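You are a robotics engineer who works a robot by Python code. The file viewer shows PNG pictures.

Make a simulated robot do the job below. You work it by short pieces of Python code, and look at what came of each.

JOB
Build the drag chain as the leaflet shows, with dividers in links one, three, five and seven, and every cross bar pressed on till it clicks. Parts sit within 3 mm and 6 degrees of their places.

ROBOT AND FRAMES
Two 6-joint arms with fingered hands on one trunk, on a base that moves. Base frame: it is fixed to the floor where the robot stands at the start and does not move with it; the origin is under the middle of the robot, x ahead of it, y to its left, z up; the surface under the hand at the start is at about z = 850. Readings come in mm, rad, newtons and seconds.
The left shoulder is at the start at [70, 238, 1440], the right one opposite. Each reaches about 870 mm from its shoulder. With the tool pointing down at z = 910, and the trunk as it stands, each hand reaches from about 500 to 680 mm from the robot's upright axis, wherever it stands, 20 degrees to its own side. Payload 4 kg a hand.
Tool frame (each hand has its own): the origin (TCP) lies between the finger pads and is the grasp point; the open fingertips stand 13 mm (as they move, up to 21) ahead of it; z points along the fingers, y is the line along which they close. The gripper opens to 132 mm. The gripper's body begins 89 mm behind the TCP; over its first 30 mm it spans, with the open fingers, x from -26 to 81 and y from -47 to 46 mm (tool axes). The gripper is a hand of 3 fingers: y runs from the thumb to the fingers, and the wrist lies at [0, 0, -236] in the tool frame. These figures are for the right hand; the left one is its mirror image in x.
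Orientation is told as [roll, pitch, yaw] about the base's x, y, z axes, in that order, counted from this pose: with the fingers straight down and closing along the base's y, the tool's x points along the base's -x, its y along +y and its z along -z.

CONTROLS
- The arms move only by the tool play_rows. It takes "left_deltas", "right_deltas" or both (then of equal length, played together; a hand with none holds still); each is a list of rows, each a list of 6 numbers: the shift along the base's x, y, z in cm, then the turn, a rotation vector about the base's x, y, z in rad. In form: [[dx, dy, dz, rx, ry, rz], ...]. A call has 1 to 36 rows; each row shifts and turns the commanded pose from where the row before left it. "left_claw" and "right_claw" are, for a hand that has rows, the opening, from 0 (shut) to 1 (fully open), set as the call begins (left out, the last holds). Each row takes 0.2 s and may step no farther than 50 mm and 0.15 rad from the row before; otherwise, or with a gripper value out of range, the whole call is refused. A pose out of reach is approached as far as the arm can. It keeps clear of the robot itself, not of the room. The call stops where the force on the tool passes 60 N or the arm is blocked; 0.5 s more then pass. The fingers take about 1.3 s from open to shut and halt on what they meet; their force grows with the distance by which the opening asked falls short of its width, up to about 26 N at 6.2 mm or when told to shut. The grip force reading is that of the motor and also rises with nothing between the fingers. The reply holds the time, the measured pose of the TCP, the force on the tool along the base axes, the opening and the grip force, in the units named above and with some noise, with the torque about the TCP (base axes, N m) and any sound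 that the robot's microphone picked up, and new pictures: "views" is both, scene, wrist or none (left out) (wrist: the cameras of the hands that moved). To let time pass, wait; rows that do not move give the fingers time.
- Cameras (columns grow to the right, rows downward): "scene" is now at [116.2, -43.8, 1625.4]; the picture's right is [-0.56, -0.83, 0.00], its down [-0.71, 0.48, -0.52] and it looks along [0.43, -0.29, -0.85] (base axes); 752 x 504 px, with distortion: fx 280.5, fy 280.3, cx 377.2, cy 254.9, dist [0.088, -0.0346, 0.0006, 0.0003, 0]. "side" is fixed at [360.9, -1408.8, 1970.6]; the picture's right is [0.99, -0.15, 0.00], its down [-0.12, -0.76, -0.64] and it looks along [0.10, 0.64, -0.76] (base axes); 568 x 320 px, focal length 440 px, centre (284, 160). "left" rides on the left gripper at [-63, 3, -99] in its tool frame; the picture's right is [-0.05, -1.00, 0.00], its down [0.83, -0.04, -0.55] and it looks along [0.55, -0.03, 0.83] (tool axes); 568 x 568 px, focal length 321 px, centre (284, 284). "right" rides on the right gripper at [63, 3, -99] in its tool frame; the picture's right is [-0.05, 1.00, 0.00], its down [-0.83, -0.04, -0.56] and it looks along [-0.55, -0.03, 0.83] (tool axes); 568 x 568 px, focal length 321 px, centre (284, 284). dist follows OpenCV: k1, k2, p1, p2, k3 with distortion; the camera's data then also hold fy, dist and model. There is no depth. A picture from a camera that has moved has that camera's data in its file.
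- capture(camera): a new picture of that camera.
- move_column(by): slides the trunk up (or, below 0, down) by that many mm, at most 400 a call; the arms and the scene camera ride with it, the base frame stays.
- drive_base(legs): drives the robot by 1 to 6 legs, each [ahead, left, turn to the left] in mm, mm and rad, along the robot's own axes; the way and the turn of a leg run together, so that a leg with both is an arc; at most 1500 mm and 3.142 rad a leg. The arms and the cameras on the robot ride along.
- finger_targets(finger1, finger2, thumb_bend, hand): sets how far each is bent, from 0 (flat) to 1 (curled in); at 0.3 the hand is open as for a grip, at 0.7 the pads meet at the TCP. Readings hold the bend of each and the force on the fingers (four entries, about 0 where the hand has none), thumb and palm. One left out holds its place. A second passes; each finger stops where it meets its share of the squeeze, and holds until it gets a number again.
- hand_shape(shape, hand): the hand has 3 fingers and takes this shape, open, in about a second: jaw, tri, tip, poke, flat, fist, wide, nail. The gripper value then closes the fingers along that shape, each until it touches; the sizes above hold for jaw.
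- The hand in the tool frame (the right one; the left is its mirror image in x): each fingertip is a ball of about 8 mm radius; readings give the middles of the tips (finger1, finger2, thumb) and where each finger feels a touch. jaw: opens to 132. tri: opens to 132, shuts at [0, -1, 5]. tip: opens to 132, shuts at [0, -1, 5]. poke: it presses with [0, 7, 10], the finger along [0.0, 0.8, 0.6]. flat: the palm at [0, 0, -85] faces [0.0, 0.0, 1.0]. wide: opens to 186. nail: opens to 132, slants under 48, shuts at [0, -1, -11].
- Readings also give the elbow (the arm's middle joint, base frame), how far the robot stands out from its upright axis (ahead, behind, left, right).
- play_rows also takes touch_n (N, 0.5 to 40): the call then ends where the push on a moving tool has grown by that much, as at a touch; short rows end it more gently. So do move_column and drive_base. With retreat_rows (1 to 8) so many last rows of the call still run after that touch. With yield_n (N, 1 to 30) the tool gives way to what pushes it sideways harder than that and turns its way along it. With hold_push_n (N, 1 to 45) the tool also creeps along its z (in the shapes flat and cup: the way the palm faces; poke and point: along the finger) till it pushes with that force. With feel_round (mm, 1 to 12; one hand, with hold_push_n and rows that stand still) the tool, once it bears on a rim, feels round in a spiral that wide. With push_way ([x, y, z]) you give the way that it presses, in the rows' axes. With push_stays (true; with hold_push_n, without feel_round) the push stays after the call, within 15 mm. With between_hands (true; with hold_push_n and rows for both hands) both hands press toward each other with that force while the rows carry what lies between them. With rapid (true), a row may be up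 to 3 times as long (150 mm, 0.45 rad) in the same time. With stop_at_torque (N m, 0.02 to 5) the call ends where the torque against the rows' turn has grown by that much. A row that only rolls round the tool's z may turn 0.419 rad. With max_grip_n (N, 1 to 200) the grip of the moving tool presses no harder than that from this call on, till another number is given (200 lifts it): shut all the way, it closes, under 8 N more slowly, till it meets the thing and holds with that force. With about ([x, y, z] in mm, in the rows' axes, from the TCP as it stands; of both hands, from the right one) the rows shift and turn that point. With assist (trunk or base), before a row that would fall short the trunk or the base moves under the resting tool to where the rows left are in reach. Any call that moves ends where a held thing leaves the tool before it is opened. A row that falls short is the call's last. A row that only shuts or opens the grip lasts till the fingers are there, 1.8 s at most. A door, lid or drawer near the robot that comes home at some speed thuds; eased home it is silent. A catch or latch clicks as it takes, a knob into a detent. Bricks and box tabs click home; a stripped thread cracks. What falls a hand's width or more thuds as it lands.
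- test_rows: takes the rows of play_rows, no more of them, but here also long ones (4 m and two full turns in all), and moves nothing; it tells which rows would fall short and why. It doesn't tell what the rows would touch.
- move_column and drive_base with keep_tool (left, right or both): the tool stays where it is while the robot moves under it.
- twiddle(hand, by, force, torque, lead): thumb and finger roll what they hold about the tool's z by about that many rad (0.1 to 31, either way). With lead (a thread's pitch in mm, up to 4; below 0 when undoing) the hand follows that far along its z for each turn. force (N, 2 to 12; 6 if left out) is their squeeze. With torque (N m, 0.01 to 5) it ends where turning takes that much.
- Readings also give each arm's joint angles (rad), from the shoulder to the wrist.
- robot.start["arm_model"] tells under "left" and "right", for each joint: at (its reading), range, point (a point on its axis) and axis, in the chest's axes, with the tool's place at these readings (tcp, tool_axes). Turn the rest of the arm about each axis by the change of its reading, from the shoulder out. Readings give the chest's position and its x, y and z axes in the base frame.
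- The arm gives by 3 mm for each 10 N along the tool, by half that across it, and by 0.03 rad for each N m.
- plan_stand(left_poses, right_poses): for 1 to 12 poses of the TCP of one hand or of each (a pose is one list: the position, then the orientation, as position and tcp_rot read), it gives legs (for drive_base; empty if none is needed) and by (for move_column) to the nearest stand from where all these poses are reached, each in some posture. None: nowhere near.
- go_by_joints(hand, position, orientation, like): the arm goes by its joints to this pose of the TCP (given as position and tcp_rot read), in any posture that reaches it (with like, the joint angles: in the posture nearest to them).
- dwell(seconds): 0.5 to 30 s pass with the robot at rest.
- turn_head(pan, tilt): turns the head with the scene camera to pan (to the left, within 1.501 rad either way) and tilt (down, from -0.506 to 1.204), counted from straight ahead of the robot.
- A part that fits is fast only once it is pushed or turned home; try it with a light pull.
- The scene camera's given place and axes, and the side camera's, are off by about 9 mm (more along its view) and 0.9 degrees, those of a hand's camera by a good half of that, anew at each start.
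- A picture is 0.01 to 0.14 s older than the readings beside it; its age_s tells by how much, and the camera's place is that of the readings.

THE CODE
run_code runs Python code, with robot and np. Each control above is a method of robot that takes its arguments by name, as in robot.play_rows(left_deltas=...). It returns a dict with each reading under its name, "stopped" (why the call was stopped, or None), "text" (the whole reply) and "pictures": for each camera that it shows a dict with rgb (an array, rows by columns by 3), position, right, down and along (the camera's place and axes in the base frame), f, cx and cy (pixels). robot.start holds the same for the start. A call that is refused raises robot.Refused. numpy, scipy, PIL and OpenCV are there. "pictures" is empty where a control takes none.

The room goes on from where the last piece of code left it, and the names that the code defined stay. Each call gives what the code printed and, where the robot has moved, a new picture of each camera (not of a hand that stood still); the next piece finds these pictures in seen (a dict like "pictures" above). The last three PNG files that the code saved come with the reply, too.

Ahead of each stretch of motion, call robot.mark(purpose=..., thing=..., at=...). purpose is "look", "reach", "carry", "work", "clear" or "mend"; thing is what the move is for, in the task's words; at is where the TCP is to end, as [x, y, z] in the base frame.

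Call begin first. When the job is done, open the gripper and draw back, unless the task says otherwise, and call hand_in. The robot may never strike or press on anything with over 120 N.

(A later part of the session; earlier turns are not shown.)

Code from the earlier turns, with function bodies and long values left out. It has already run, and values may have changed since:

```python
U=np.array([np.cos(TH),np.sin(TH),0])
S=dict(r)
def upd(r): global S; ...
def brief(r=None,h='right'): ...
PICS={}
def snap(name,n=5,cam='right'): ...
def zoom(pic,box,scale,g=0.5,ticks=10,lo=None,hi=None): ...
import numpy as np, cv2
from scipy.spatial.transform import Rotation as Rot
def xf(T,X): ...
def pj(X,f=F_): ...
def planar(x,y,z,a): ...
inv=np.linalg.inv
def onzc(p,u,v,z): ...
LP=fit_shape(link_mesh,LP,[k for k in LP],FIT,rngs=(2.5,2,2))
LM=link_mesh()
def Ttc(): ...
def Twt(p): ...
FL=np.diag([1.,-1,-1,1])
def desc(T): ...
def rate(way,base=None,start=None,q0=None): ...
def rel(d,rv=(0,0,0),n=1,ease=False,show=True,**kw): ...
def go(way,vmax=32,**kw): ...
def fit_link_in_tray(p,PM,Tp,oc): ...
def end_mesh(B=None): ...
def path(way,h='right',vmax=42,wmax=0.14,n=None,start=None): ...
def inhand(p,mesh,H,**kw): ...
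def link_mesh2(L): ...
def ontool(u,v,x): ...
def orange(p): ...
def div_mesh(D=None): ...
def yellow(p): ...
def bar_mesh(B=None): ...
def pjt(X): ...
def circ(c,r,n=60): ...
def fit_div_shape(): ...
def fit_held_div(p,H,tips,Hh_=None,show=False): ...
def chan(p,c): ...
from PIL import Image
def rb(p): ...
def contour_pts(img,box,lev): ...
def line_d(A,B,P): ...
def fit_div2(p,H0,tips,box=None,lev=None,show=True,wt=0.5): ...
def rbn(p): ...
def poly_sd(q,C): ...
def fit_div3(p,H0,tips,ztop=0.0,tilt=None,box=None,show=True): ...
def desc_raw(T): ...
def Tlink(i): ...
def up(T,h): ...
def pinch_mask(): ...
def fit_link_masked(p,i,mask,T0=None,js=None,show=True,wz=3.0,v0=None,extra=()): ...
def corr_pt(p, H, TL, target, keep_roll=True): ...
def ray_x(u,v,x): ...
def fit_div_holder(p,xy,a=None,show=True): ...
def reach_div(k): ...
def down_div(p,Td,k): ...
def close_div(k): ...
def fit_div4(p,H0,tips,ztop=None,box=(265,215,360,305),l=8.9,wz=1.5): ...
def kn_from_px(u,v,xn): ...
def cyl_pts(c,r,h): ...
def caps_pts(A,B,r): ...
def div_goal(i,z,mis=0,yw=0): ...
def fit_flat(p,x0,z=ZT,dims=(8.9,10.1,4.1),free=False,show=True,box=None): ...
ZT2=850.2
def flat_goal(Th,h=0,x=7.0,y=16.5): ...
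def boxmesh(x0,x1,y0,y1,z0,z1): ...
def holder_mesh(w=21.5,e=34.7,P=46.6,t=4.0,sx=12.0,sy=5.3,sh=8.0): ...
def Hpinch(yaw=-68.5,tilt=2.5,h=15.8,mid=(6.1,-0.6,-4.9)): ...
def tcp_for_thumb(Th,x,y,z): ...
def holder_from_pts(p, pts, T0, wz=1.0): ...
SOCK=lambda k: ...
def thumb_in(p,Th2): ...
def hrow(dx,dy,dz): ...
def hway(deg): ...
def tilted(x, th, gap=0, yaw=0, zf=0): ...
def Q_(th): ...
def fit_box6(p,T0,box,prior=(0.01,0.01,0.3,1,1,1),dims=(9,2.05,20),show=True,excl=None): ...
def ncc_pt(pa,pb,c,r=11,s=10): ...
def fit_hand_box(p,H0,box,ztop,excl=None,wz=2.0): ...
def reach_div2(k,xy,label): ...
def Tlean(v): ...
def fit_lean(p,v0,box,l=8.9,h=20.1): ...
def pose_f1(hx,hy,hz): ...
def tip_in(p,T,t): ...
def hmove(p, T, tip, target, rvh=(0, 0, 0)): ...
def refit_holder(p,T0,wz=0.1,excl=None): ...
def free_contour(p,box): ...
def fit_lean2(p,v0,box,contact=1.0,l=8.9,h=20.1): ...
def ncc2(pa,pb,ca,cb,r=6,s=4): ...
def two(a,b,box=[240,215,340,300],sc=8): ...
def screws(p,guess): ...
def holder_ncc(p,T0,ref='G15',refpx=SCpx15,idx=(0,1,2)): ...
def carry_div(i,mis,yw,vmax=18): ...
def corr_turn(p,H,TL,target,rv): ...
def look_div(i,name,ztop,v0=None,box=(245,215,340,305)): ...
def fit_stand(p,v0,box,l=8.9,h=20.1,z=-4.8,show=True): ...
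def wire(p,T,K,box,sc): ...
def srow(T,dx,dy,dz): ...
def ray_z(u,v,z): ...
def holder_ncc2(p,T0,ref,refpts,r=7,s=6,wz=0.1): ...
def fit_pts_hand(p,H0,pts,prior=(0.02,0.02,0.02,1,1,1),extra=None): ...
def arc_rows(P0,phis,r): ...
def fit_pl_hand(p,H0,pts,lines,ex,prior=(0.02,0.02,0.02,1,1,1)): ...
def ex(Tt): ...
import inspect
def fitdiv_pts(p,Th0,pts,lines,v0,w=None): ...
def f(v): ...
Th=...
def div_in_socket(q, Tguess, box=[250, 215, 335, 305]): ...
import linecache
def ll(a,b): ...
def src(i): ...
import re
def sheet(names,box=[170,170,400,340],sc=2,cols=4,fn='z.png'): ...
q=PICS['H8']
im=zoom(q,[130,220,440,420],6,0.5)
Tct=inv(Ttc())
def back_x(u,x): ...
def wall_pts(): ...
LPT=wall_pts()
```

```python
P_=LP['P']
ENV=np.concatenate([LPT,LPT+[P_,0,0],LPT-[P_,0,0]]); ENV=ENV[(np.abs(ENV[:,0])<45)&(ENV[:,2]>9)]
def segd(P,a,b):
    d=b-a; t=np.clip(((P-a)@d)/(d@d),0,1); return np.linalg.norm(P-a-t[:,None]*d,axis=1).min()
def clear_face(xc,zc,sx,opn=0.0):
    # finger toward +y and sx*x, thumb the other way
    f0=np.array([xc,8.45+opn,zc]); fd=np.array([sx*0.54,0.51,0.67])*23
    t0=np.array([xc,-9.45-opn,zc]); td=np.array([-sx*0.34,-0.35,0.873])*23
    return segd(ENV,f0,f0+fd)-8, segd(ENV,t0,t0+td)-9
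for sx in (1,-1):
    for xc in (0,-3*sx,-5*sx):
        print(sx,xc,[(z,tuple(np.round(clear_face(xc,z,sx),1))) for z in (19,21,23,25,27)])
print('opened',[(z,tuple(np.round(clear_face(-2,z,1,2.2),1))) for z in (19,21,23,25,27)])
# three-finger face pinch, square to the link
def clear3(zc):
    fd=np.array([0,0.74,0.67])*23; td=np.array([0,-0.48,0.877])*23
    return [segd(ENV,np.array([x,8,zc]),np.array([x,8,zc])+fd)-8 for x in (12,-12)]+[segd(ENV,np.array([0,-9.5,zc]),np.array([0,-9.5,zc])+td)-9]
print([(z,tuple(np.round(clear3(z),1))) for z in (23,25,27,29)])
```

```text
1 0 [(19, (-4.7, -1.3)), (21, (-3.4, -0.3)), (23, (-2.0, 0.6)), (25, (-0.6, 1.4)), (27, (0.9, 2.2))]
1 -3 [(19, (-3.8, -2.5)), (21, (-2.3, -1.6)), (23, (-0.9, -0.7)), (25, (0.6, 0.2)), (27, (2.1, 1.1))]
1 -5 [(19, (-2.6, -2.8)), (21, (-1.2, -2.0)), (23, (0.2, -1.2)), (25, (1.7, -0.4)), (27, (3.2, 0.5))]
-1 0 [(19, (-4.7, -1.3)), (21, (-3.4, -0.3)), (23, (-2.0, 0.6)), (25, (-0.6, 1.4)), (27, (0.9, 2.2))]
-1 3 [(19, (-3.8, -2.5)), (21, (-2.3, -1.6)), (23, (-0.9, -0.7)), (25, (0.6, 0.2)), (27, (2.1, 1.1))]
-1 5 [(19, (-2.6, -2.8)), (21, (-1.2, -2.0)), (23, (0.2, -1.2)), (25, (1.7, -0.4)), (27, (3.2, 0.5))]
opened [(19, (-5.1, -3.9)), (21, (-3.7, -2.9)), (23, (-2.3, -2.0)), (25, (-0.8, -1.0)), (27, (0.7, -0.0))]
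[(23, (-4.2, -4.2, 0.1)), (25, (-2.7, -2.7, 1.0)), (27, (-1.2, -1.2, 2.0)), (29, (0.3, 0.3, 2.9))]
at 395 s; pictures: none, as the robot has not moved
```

```python
def clear_face(xc,zc,sx,phi,opn=0.0):
    R=Rot.from_rotvec([0,-sx*np.deg2rad(phi),0]).as_matrix()
    f0=np.array([xc,8.45+opn,zc]); fd=R@np.array([sx*0.54,0.51,0.67])*23
    t0=np.array([xc,-9.45-opn,zc]); td=R@np.array([-sx*0.34,-0.35,0.873])*23
    return segd(ENV,f0,f0+fd)-8, segd(ENV,t0,t0+td)-9
for phi in (0,10,20,30):
    for xc in (-4,-2,0,2,4):
        z0=[min([z for z in np.arange(19,32,0.5) if min(clear_face(xc,z,1,phi,o))>=0]) for o in (0,2.0)]
        print((phi,xc),z0,end='; ')
    print()
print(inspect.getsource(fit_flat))
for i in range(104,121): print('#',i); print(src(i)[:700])
```

```text
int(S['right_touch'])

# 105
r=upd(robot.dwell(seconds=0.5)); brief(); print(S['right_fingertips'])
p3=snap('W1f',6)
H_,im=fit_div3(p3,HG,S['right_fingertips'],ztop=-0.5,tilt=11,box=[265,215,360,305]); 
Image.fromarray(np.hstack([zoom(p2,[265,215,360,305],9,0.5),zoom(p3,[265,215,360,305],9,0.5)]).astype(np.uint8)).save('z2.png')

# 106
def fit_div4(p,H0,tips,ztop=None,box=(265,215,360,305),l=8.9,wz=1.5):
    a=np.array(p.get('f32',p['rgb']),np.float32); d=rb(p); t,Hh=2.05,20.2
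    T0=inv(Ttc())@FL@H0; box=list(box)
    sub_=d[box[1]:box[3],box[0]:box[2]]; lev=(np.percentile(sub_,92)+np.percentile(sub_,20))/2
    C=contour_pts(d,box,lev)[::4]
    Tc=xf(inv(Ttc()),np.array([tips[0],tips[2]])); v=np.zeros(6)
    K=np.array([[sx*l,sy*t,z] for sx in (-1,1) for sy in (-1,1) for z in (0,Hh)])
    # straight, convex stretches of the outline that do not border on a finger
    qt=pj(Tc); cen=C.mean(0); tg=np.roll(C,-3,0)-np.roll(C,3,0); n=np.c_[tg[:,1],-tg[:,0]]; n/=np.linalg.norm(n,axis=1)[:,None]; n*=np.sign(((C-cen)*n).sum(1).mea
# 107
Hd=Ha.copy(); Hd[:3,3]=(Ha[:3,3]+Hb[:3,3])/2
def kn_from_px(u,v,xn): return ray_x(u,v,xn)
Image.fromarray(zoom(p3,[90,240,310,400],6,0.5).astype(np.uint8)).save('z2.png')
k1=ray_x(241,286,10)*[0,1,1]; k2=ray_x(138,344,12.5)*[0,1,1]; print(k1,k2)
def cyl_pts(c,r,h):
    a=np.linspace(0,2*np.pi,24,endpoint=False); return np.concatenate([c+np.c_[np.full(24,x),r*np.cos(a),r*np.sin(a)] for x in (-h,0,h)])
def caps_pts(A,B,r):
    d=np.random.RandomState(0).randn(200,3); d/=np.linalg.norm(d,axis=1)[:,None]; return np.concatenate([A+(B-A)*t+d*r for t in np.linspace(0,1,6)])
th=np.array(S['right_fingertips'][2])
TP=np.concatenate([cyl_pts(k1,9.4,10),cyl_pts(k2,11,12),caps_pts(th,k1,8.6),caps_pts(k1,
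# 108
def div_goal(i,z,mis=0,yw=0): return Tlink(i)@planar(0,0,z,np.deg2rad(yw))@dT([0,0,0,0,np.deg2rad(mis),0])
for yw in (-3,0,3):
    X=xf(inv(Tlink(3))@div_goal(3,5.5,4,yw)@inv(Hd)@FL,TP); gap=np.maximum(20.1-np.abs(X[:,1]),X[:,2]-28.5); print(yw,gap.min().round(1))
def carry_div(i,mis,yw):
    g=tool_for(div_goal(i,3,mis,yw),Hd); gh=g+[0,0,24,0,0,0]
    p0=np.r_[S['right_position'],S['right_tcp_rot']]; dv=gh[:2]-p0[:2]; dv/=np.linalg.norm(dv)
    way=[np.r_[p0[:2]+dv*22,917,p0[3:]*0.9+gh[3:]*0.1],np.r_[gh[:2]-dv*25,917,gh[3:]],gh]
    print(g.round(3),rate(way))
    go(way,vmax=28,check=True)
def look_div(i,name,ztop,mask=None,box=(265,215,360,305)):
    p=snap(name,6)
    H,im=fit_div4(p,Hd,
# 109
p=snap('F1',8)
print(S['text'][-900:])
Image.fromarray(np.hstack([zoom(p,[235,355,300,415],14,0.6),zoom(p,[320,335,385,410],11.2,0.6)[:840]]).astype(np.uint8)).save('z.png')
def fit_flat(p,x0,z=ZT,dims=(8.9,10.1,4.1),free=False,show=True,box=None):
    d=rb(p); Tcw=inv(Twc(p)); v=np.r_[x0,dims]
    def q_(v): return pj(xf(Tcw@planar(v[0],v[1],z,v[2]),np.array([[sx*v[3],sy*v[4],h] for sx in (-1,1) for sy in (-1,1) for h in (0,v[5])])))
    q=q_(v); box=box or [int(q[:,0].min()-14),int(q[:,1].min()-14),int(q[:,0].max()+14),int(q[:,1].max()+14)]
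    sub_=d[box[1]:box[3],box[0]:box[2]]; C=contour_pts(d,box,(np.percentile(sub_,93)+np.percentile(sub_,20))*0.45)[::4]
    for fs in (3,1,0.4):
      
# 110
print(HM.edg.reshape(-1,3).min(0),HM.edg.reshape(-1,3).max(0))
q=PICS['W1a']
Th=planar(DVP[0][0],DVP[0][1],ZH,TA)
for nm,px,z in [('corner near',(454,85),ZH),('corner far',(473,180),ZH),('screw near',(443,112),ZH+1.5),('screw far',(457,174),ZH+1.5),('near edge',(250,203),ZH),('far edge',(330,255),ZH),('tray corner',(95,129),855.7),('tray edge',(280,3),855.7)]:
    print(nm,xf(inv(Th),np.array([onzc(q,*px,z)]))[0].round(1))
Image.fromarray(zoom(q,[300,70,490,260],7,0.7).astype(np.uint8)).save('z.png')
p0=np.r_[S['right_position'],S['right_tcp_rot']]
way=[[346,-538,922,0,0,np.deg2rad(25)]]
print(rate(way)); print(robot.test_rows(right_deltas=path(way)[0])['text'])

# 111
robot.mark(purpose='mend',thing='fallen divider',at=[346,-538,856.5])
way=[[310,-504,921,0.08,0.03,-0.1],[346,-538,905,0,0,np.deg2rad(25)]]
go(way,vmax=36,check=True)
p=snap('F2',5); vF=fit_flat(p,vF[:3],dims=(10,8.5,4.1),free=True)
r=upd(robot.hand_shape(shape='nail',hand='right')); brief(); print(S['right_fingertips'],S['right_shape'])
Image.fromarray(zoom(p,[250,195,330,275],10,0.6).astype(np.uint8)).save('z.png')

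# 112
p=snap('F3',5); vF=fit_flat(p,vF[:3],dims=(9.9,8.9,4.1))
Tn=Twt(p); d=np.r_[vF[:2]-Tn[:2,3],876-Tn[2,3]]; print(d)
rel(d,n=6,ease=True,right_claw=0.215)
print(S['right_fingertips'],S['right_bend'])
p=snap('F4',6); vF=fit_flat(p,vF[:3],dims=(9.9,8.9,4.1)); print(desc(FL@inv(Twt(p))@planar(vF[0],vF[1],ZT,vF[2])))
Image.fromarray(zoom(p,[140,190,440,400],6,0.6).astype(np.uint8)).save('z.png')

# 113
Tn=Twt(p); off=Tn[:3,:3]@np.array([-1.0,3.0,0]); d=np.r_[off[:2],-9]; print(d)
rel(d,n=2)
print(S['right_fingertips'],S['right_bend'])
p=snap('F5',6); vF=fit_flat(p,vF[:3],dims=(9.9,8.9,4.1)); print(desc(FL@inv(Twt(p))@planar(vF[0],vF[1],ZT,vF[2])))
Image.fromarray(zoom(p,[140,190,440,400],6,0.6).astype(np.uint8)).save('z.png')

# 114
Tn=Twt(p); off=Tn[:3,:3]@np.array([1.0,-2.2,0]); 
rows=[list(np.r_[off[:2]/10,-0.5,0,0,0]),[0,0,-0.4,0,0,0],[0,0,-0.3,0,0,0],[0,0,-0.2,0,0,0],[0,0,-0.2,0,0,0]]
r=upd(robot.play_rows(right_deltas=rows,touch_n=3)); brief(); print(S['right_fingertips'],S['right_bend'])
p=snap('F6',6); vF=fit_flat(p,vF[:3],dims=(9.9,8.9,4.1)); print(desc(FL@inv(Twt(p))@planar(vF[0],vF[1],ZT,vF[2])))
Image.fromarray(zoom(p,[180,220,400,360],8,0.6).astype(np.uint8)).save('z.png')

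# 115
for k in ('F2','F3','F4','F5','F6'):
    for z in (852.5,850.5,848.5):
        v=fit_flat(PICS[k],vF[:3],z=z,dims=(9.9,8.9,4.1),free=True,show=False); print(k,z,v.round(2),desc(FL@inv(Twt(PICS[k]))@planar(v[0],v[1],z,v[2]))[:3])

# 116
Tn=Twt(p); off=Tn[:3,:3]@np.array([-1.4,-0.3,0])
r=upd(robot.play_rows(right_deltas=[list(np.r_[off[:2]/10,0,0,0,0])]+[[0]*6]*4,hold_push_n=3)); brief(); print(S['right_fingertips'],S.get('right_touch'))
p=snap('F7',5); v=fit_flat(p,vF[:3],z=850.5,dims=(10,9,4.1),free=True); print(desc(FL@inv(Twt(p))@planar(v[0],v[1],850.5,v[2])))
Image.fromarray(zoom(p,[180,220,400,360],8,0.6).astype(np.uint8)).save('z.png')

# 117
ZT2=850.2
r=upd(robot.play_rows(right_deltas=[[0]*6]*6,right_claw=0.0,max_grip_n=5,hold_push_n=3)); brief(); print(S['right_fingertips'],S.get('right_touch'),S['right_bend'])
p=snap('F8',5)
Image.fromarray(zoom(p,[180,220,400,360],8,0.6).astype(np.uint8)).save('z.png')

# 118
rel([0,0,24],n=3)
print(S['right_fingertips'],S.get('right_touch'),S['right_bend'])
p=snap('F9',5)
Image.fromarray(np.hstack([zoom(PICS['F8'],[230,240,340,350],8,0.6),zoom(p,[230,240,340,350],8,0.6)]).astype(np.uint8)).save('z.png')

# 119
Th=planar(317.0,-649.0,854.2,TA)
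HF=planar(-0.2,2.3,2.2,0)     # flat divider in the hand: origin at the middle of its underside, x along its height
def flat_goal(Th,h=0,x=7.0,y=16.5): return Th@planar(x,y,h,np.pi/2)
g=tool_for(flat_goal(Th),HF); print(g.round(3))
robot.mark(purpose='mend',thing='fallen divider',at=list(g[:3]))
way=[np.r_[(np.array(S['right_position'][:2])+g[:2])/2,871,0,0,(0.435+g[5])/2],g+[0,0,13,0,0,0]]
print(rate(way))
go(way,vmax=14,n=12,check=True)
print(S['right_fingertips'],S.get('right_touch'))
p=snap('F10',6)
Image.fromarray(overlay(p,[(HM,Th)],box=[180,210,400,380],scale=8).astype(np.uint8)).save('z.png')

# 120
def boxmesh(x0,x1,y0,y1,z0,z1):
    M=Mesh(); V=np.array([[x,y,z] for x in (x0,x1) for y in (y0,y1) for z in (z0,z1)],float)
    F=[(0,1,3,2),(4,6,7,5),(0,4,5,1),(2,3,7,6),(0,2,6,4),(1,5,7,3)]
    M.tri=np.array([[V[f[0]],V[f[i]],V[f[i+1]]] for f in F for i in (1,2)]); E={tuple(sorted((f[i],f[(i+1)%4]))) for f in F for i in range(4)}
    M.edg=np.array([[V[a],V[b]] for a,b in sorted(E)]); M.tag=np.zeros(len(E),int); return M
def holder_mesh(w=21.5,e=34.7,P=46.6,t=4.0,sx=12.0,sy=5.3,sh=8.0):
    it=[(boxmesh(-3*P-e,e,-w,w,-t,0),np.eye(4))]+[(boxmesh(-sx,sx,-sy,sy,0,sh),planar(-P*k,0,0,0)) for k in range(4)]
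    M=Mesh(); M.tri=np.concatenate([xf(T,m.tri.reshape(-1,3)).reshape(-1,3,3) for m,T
at 395 s; pictures: none, as the robot has not moved
```

```python
for phi in (0,10,20,30):
    for xc in (-4,-2,0,2,4):
        z0=[float(min([z for z in np.arange(19,34,0.5) if min(clear_face(xc,z,1,phi,o))>=0])) for o in (0,2.0)]
        print((phi,xc),z0,end='; ')
    print()
p=snap('N10',8)
c=onzc(p,478,230,ZT2+2); print(c)
best=None
for a in np.arange(0,np.pi,np.pi/6):
    v=fit_flat(p,[c[0],c[1],a],z=ZT2,dims=(10.1,8.9,4.1),free=True,show=False); print(v.round(2))
print(xf(inv(Th),np.array([c])), xf(inv(Tlink(6)),np.array([c])))
Image.fromarray(zoom(p,[440,190,520,270],12,0.6).astype(np.uint8)).save('z.png')
```

```text
(0, -4) [25.5, 29.0]; (0, -2) [25.0, 27.0]; (0, 0) [26.0, 27.5]; (0, 2) [26.5, 28.5]; (0, 4) [27.0, 29.5]; 
(10, -4) [26.5, 30.0]; (10, -2) [26.0, 28.5]; (10, 0) [24.5, 27.0]; (10, 2) [25.0, 27.0]; (10, 4) [26.0, 28.5]; 
(20, -4) [28.0, 31.0]; (20, -2) [27.5, 30.0]; (20, 0) [26.5, 28.5]; (20, 2) [25.5, 27.5]; (20, 4) [24.5, 27.5]; 
(30, -4) [29.0, 31.5]; (30, -2) [28.5, 31.0]; (30, 0) [28.5, 30.5]; (30, 2) [27.5, 29.5]; (30, 4) [27.0, 28.5]; 
[ 326.06 -539.14  852.2 ]
[ 325.7  -539.44   -0.29    9.73    8.59    3.92]
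[ 325.7  -539.44    1.28    8.59    9.73    3.92]
[ 325.7  -539.44    1.28    8.59    9.72    3.91]
[ 325.7  -539.44    1.28    8.59    9.73    3.92]
[ 325.7  -539.44    2.85    9.73    8.59    3.92]
[ 325.7  -539.44    2.85    9.73    8.59    3.91]
[[110.08  12.34  -2.7 ]] [[  22.79 -108.04   -3.5 ]]
at 395 s; pictures: z.png
```

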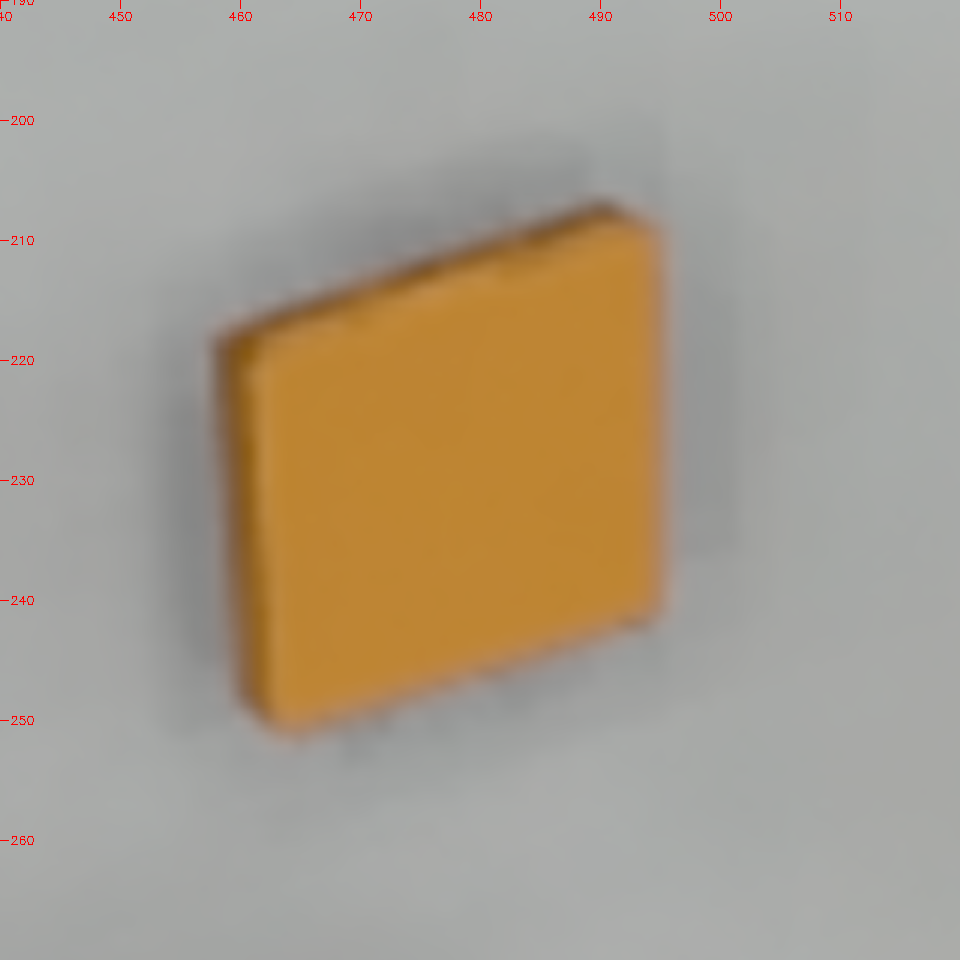

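```python
q=PICS['F7']; v=fit_flat(q,[345,-534,0.44],z=850.5,dims=(10,9,4.1),free=True); print(desc(FL@inv(Twt(q))@planar(v[0],v[1],850.5,v[2])))
for k in ('F5','F6'):
    q=PICS[k]; v=fit_flat(q,[345,-534,0.44],z=850.5,dims=(10,9,4.1),free=True,show=False); print(k,desc(FL@inv(Twt(q))@planar(v[0],v[1],850.5,v[2])),q['S']['right_fingertips'])
vF=np.array([325.7,-539.4,-0.29])
robot.mark(purpose='mend',thing='fallen divider for link seven',at=[326,-538,848])
way=[[295,-580,910,0.025,0.025,-0.42],[326.5,-537,893,0,0,-0.29]]
print(rate(way))
go(way,vmax=30,check=True)
upd(robot.hand_shape(shape='nail',hand='right')); brief(); print(S['right_fingertips'],S['right_shape'])
p=snap('N11',5); vF=fit_flat(p,vF[:3],z=ZT2,dims=(10,9,4.1),free=True)
```

```text
flat [ 347.19 -536.58    0.44    9.81    9.      4.25] deg 25.0 0.08
[  -0.24    0.91    3.05   -0.06    0.05 -179.89]
F5 [   0.02    3.66  -15.19   -0.06   -0.   -179.91] [[12.2, 22.3, -11.3], [-11.7, 21.9, -10.9], [-1.0, -24.7, -12.5]]
F6 [  -1.46    1.78    0.8    -0.1     0.01 -179.99] [[12.2, 22.3, -11.3], [-11.7, 21.9, -10.9], [-1.0, -24.7, -12.5]]
Traceback (most recent call last):
  File "code24", line 15, in rate
    rows,Q=path(way,start=start); o=sim(Q,verbose=False,base=base,q0=q0)
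                                    ~~~^^^^^^^^^^^^^^^^^^^^^^^^^^^^^^^^^
  File "code11", line 41, in sim
    q,e,ps=arm_at(h,base,w[:3],Rtool(w[3:]),q); out.append(np.r_[q,e,clear_leaf(ps)])
                                                                     ~~~~~~~~~~^^^^
  File "code34", line 5, in arm_clear
    a=leaf_d(np.array([el+(wr-el)*s for s,r_ in ARMR]))-np.array([r_ for s,r_ in ARMR])
      ~~~~~~^^^^^^^^^^^^^^^^^^^^^^^^^^^^^^^^^^^^^^^^^^^
  File "code39", line 3, in leaf_d
    P_=np.atleast_2d(P_); u=P_@U; v=P_@V
                                    ~~^~
ValueError: matmul: Input operand 1 has a mismatch in its core dimension 0, with gufunc signature (n?,k),(k,m?)->(n?,m?) (size 1428 is different from 3)
at 395 s; pictures: none, as the robot has not moved
```

```python
import ast,types,dis
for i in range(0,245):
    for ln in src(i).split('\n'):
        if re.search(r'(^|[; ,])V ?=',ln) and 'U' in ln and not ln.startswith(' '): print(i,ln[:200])
new=set()
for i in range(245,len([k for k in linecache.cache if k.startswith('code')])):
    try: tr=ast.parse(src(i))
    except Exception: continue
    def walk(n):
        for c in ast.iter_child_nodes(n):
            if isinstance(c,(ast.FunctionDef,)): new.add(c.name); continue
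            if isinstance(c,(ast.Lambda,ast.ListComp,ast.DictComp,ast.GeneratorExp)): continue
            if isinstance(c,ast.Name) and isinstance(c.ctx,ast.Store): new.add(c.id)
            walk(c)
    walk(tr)
def gl(co):
    s={i.argval for i in dis.get_instructions(co) if i.opname=='LOAD_GLOBAL'}
    for c in co.co_consts:
        if isinstance(c,types.CodeType): s|=gl(c)
    return s
for n_,f_ in list(globals().items()):
    if isinstance(f_,types.FunctionType) and f_.__code__.co_filename.startswith('code') and int(f_.__code__.co_filename[4:])<245:
        x_=gl(f_.__code__)&new
        if x_: print(n_,x_,end=' | ')
```

```text
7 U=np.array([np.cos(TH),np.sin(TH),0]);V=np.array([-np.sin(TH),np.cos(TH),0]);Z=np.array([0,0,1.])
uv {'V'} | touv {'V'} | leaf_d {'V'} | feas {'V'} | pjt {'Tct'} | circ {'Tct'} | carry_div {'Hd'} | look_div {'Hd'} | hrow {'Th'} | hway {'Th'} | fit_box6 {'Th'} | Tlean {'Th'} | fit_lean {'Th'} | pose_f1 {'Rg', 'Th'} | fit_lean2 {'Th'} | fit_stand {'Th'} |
at 395 s; pictures: none, as the robot has not moved
```

```python
V=np.array([-U[1],U[0],0.]); print(U,V)
print(rate(way))
go(way,vmax=30,check=True)
upd(robot.hand_shape(shape='nail',hand='right')); brief(); print(S['right_fingertips'],S['right_shape'])
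p=snap('N11',5); vF=fit_flat(p,vF[:3],z=ZT2,dims=(10,9,4.1),free=True)
```

```text
[ 0.99 -0.17  0.  ] [0.17 0.99 0.  ]
{'n': 3, 'err': 0.1, 'q1': -0.52, 'q2': (0.62, 0.99), 'q4': (1.46, 1.53), 'q6': -1.33, 'q7': (-1.07, -0.81), 'arm': 171, 'hand': 54}
t396.0 pos [325.0, -537.8, 891.9] rot [0.001, 0.002, -0.295] F [0.2, -0.5, 0.5] M [-0.01, 0.0, 0.03] w 11.4 gf 0.0 ff [0.1, 0.0, 0.1, 0.1, 0.0, 0.0] stop None ["right joints allow a turn about the tool's z of: [4.014, -1.92]"]
t396.9 pos [325.3, -537.5, 893.3] rot [0.0, 0.001, -0.286] F [0.4, -0.5, 0.3] M [-0.02, -0.01, 0.0] w 131.4 gf 0.1 ff [0.1, 0.0, 0.0, 0.1, 0.0, 0.0] stop None []
[[12.2, 71.1, 6.9], [-12.3, 74.4, 4.5], [0.4, -73.6, 4.5]] nail
flat [ 326.4  -540.25   -0.29    9.93    9.08    4.14] deg -16.8 0.06
at 397 s; pictures: scene, right, side
```

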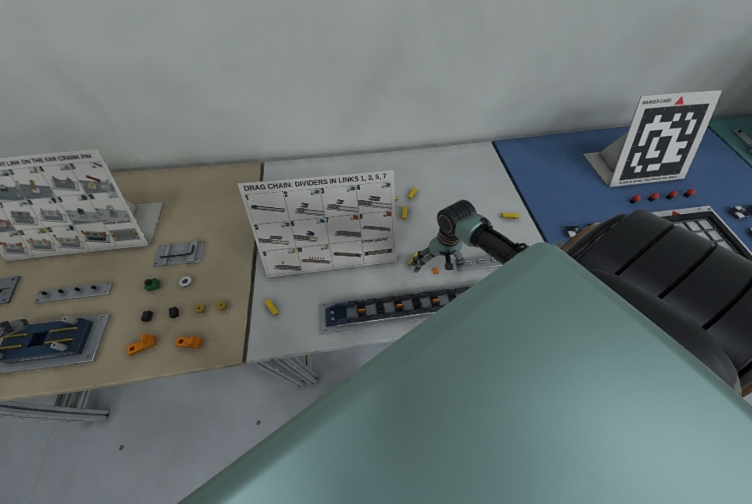

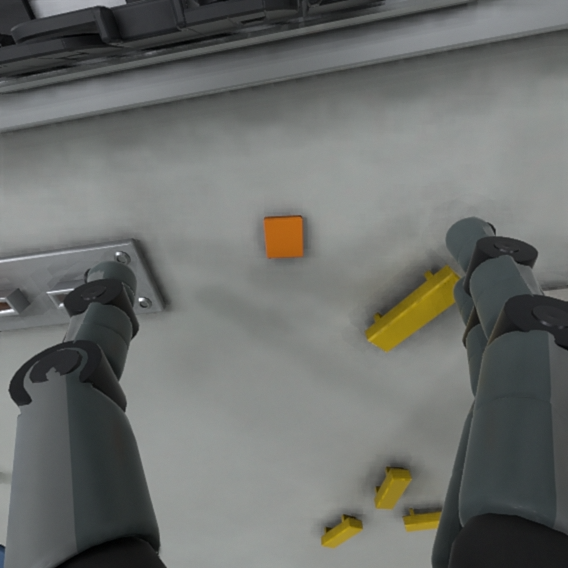

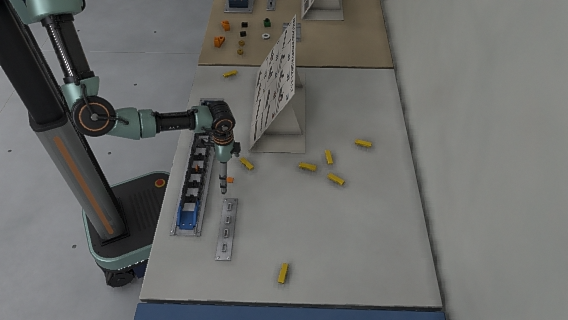

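```python
HFN=planar(-0.2,1.2,3.0,0)
def flat_in_hand(p,v): return desc(FL@inv(Twt(p))@planar(v[0],v[1],ZT2,v[2]))
h=flat_in_hand(p,vF); print(h)
Tn=Twt(p); d=(Tn@FL)[:3,:3]@np.array([h[0]+0.2,h[1]-1.2,0]); d[2]=871-Tn[2,3]; print(d)
rel(d,n=6,ease=True,right_claw=0.215)
print(S['right_fingertips'],S['right_bend'])
p=snap('N12',6); vF=fit_flat(p,vF[:3],z=ZT2,dims=(10,9,4.1),free=True); print(flat_in_hand(p,vF))
Image.fromarray(zoom(p,[140,190,440,400],5,0.6).astype(np.uint8)).save('z.png')
```

```text
[ -1.12   2.27 -43.9   -0.04   0.   179.73]
[  0.58  -1.29 -23.1 ]
t398.6 pos [325.3, -539.2, 869.8] rot [0.002, 0.001, -0.286] F [-1.0, -0.3, 0.2] M [-0.03, -0.02, 0.0] w 45.1 gf 0.0 ff [0.1, 0.0, 0.0, 0.0, 0.1, 0.0] stop None ["right joints allow a turn about the tool's z of: [4.014, -1.745]"]
[[11.3, 24.2, -11.2], [-12.0, 23.8, -10.9], [-0.2, -33.0, -8.9]] [0.65, 0.65, 0.96]
flat [ 325.52 -540.31   -0.29    9.8     9.02    4.17] deg -16.9 0.06
[ -0.51   1.12 -19.68  -0.03  -0.11 179.69]
at 399 s; pictures: scene, right, side, z.png
```

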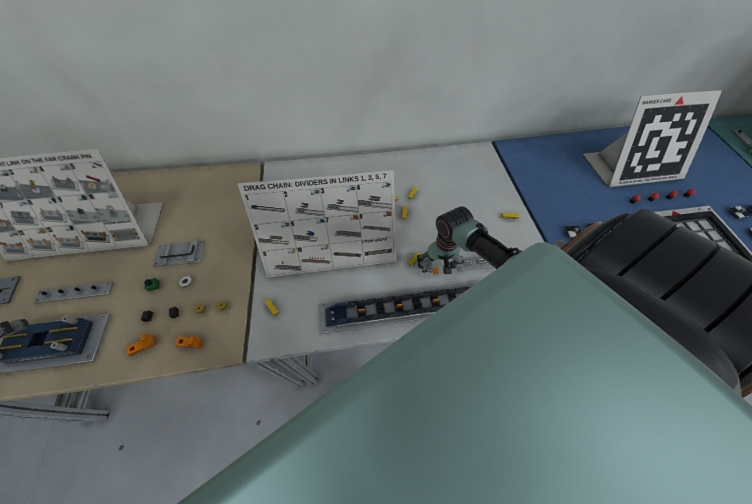

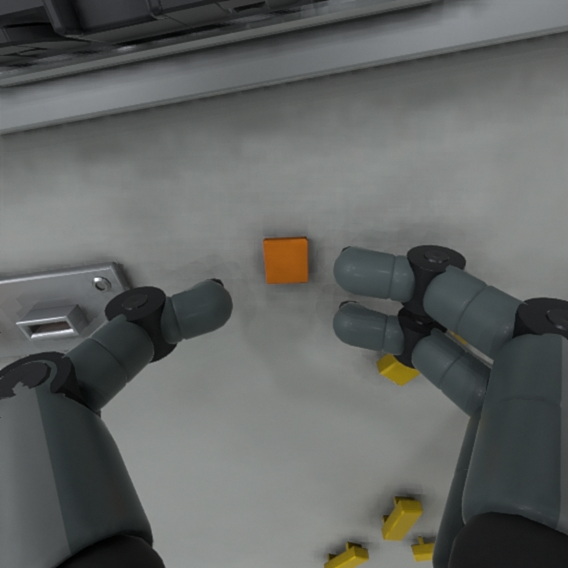

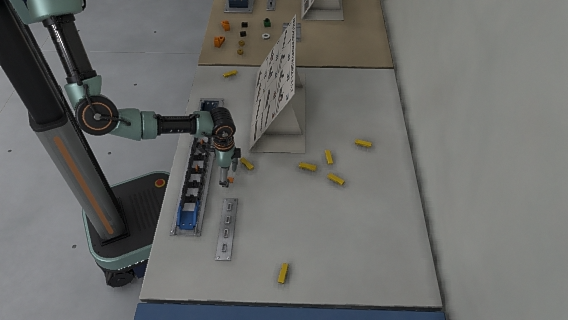

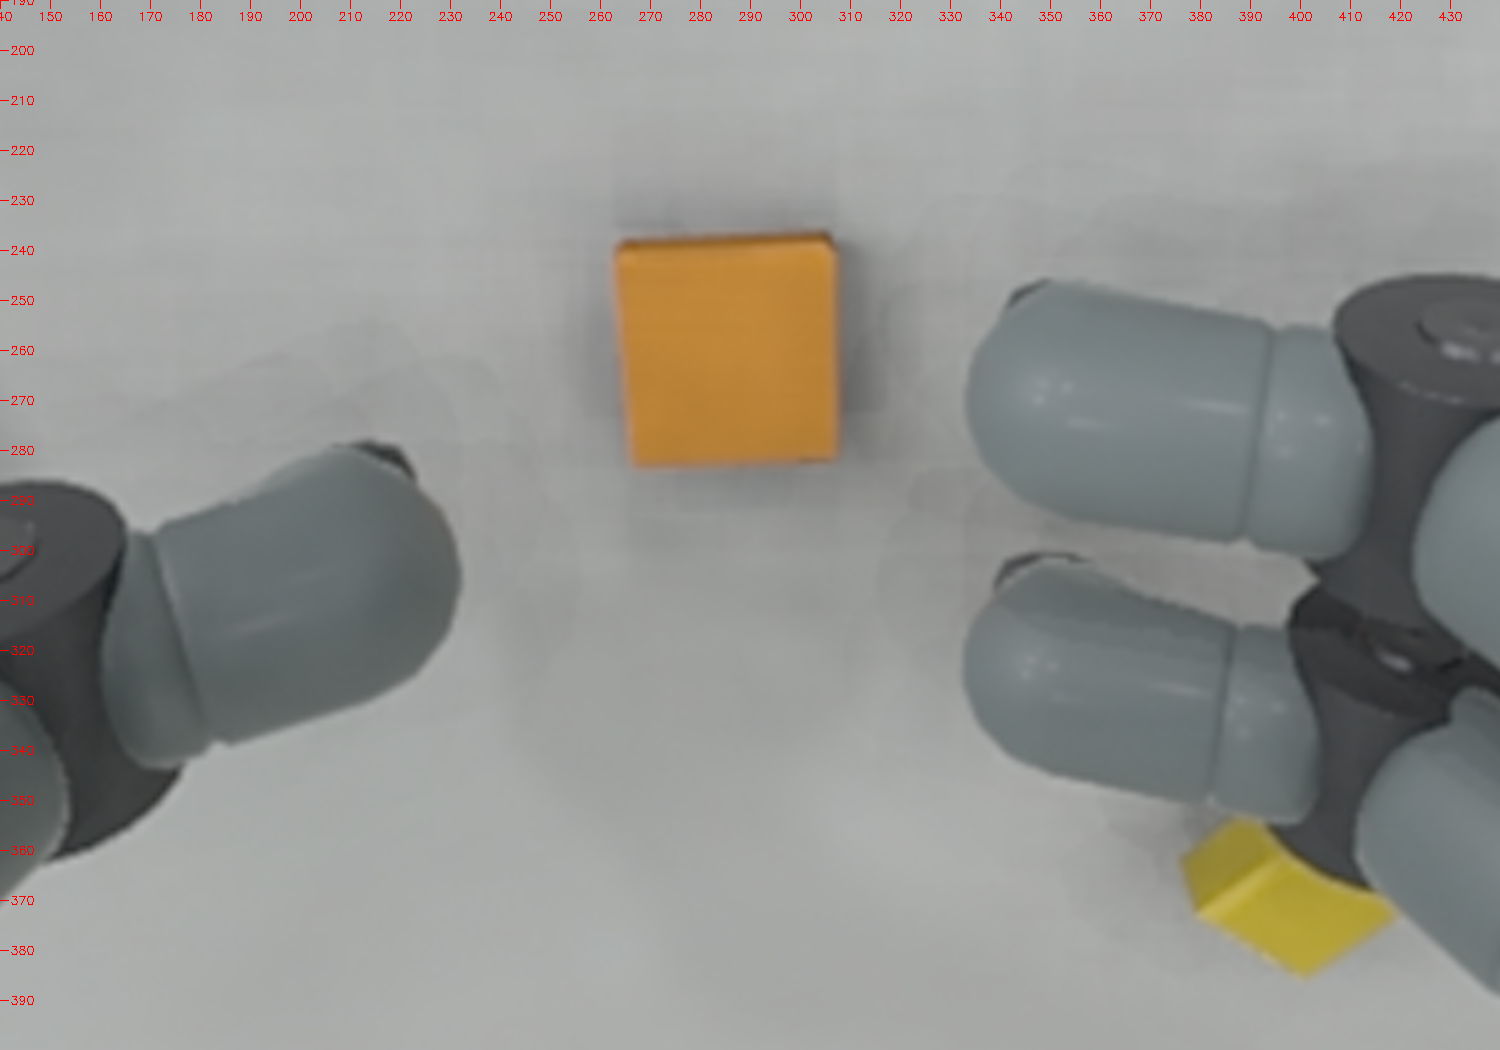

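```python
h=flat_in_hand(p,vF); off=(Twt(p)@FL)[:3,:3]@np.array([h[0]+0.2,h[1]-1.2,0])
rows=[list(np.r_[off[:2]/10,-0.7,0,0,0]),[0,0,-0.6,0,0,0],[0,0,-0.4,0,0,0],[0,0,-0.3,0,0,0]]
upd(robot.play_rows(right_deltas=rows,touch_n=3)); brief()
upd(robot.play_rows(right_deltas=[[0]*6]*4,hold_push_n=3)); brief(); print(S['right_fingertips'],S.get('right_touch'))
p=snap('N13',5); v=fit_flat(p,vF[:3],z=ZT2,dims=(10,9,4.1),free=True); print(flat_in_hand(p,v))
Image.fromarray(np.hstack([zoom(PICS['F7'],[200,230,380,350],5,0.6),zoom(p,[200,230,380,350],5,0.6)]).astype(np.uint8)).save('z.png')
```

```text
t400.1 pos [326.9, -537.4, 851.0] rot [0.002, 0.001, -0.286] F [-0.3, 0.3, 0.4] M [-0.02, -0.02, -0.01] w 29.6 gf 0.0 ff [0.0, 0.0, 0.0, 0.0, 0.0, 0.0] stop None ["right joints allow a turn about the tool's z of: [4.014, -1.745]"]
t401.1 pos [325.0, -537.8, 845.8] rot [0.0, -0.001, -0.286] F [0.3, -0.3, 1.0] M [-0.01, 0.01, 0.0] w 29.5 gf 0.1 ff [0.6, 0.3, 0.0, 0.1, 0.1, 0.1] stop None ["right joints allow a turn about the tool's z of: [4.014, -1.745]"]
[[12.1, 21.6, -10.6], [-11.7, 21.6, -11.7], [-0.4, -24.1, -12.0]] [[11.1, 17.0, -3.3], [-11.7, 16.7, -3.3], None]
flat [ 325.58 -539.81   -0.29    9.6     8.99    4.13] deg -16.5 0.15
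[  0.61   1.88   3.43   0.03  -0.03 179.98]
at 401 s; pictures: scene, right, side, z.png
```

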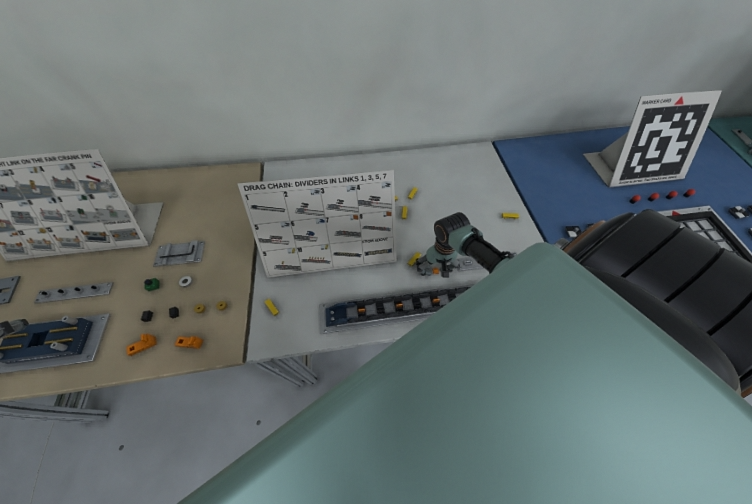

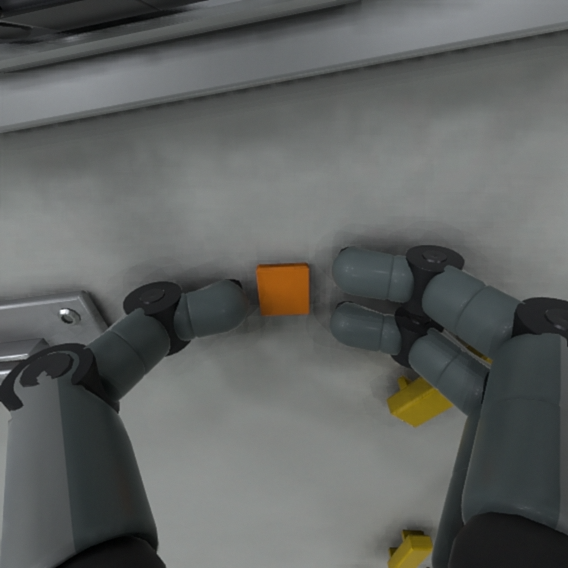

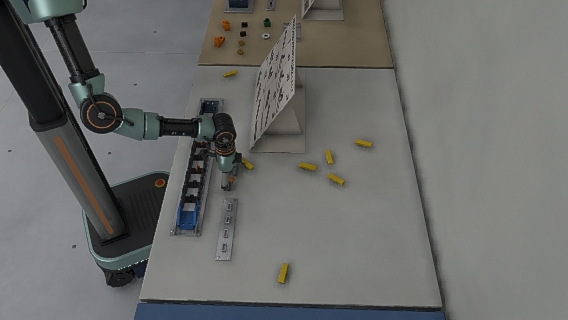

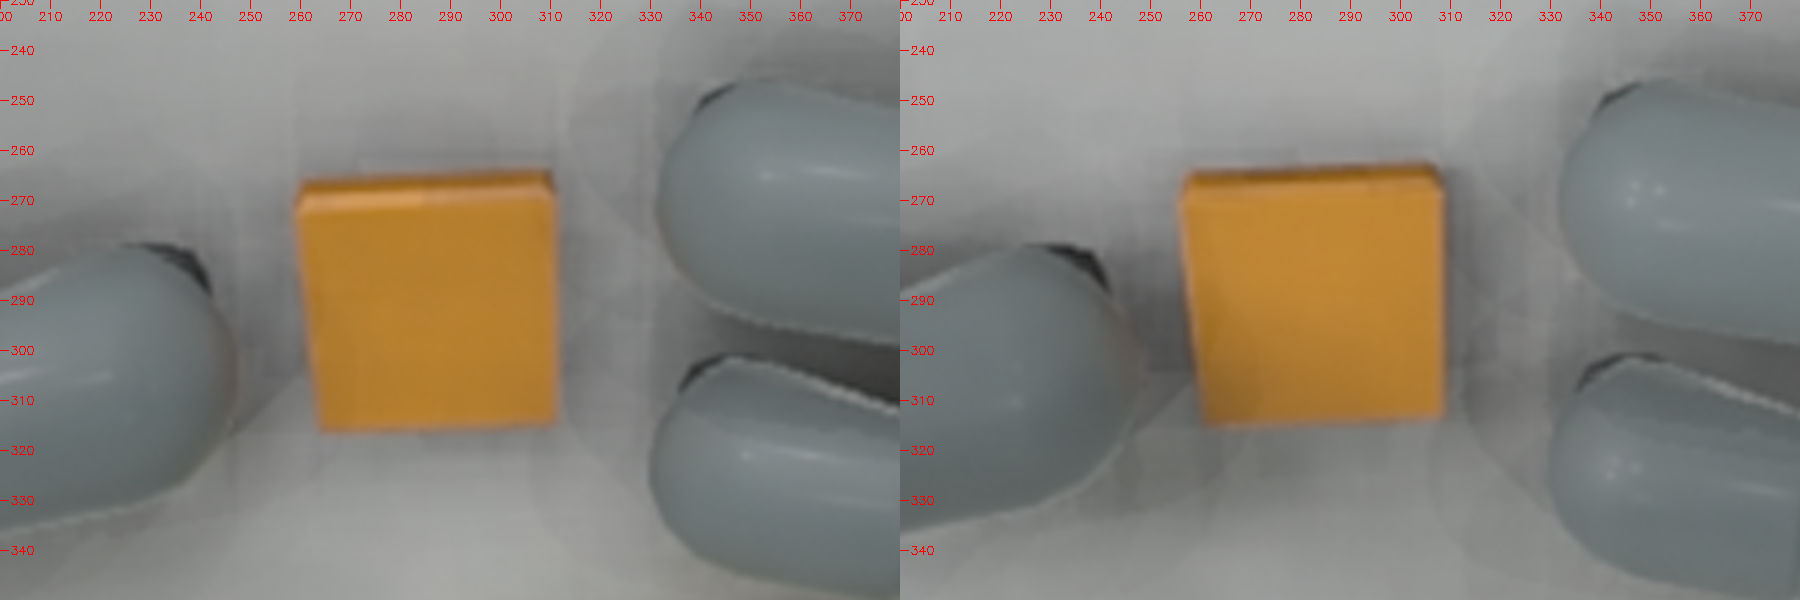

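```python
upd(robot.play_rows(right_deltas=[[0]*6]*6,right_claw=0.0,max_grip_n=5,hold_push_n=3)); brief(); print(S['right_fingertips'],S.get('right_touch'),S['right_bend'])
p1=snap('N14',4)
rel([0,0,22],n=3)
print(S['right_fingertips'],S.get('right_touch'),S['right_bend'])
p=snap('N15',5)
Image.fromarray(np.hstack([zoom(PICS['F9'],[230,240,340,350],6,0.6),zoom(p1,[230,240,340,350],6,0.6),zoom(p,[230,240,340,350],6,0.6)]).astype(np.uint8)).save('z.png')
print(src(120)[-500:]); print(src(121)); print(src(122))
```

```text
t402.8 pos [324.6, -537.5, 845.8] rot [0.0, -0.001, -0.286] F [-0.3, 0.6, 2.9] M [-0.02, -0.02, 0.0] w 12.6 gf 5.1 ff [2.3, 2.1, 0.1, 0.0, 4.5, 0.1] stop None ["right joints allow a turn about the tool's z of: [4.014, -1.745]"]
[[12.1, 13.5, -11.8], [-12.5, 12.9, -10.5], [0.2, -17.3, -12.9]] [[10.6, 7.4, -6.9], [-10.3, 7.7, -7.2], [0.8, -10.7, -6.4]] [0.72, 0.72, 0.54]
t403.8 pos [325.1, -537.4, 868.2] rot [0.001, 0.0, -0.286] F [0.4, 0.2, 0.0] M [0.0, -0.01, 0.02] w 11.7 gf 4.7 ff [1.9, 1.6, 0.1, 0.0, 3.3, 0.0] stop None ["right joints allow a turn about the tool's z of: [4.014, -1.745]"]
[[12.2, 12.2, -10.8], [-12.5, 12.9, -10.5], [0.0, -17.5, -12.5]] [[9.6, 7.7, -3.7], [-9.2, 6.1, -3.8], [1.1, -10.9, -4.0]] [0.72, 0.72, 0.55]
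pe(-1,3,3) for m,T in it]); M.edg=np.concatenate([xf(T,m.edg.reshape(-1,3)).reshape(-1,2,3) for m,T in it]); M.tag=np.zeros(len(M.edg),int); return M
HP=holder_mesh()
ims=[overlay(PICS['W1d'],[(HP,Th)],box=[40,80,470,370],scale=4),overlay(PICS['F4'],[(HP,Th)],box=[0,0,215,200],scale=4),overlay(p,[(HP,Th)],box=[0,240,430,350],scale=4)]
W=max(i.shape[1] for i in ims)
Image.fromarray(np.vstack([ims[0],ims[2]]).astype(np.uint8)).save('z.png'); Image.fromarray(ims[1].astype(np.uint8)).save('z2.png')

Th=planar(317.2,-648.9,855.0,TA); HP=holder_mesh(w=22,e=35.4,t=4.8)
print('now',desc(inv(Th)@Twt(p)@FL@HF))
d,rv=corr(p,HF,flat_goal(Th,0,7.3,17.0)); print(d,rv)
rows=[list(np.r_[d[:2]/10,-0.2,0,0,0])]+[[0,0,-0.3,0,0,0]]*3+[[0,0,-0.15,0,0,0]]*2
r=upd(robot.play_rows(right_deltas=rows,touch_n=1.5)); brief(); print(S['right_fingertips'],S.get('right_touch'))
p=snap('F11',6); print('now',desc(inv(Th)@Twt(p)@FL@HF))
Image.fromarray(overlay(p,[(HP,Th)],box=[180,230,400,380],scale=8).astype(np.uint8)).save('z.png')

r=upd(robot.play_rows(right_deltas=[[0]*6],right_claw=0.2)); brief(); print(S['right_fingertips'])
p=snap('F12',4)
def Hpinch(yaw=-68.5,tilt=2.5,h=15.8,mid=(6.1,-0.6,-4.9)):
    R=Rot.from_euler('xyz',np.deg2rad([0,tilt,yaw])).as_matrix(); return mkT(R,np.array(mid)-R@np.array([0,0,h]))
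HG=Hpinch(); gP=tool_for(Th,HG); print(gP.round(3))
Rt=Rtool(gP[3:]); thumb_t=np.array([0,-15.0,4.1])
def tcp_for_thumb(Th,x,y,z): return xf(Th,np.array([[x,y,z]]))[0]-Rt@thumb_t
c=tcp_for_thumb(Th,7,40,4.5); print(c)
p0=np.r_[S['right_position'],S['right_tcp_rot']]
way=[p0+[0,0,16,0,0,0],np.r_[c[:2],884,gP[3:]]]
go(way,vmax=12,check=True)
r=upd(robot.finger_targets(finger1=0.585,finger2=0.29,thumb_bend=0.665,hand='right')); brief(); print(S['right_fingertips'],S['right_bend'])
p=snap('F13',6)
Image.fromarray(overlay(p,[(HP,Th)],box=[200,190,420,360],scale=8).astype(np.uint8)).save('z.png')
at 404 s; pictures: scene, right, side, z.png
```

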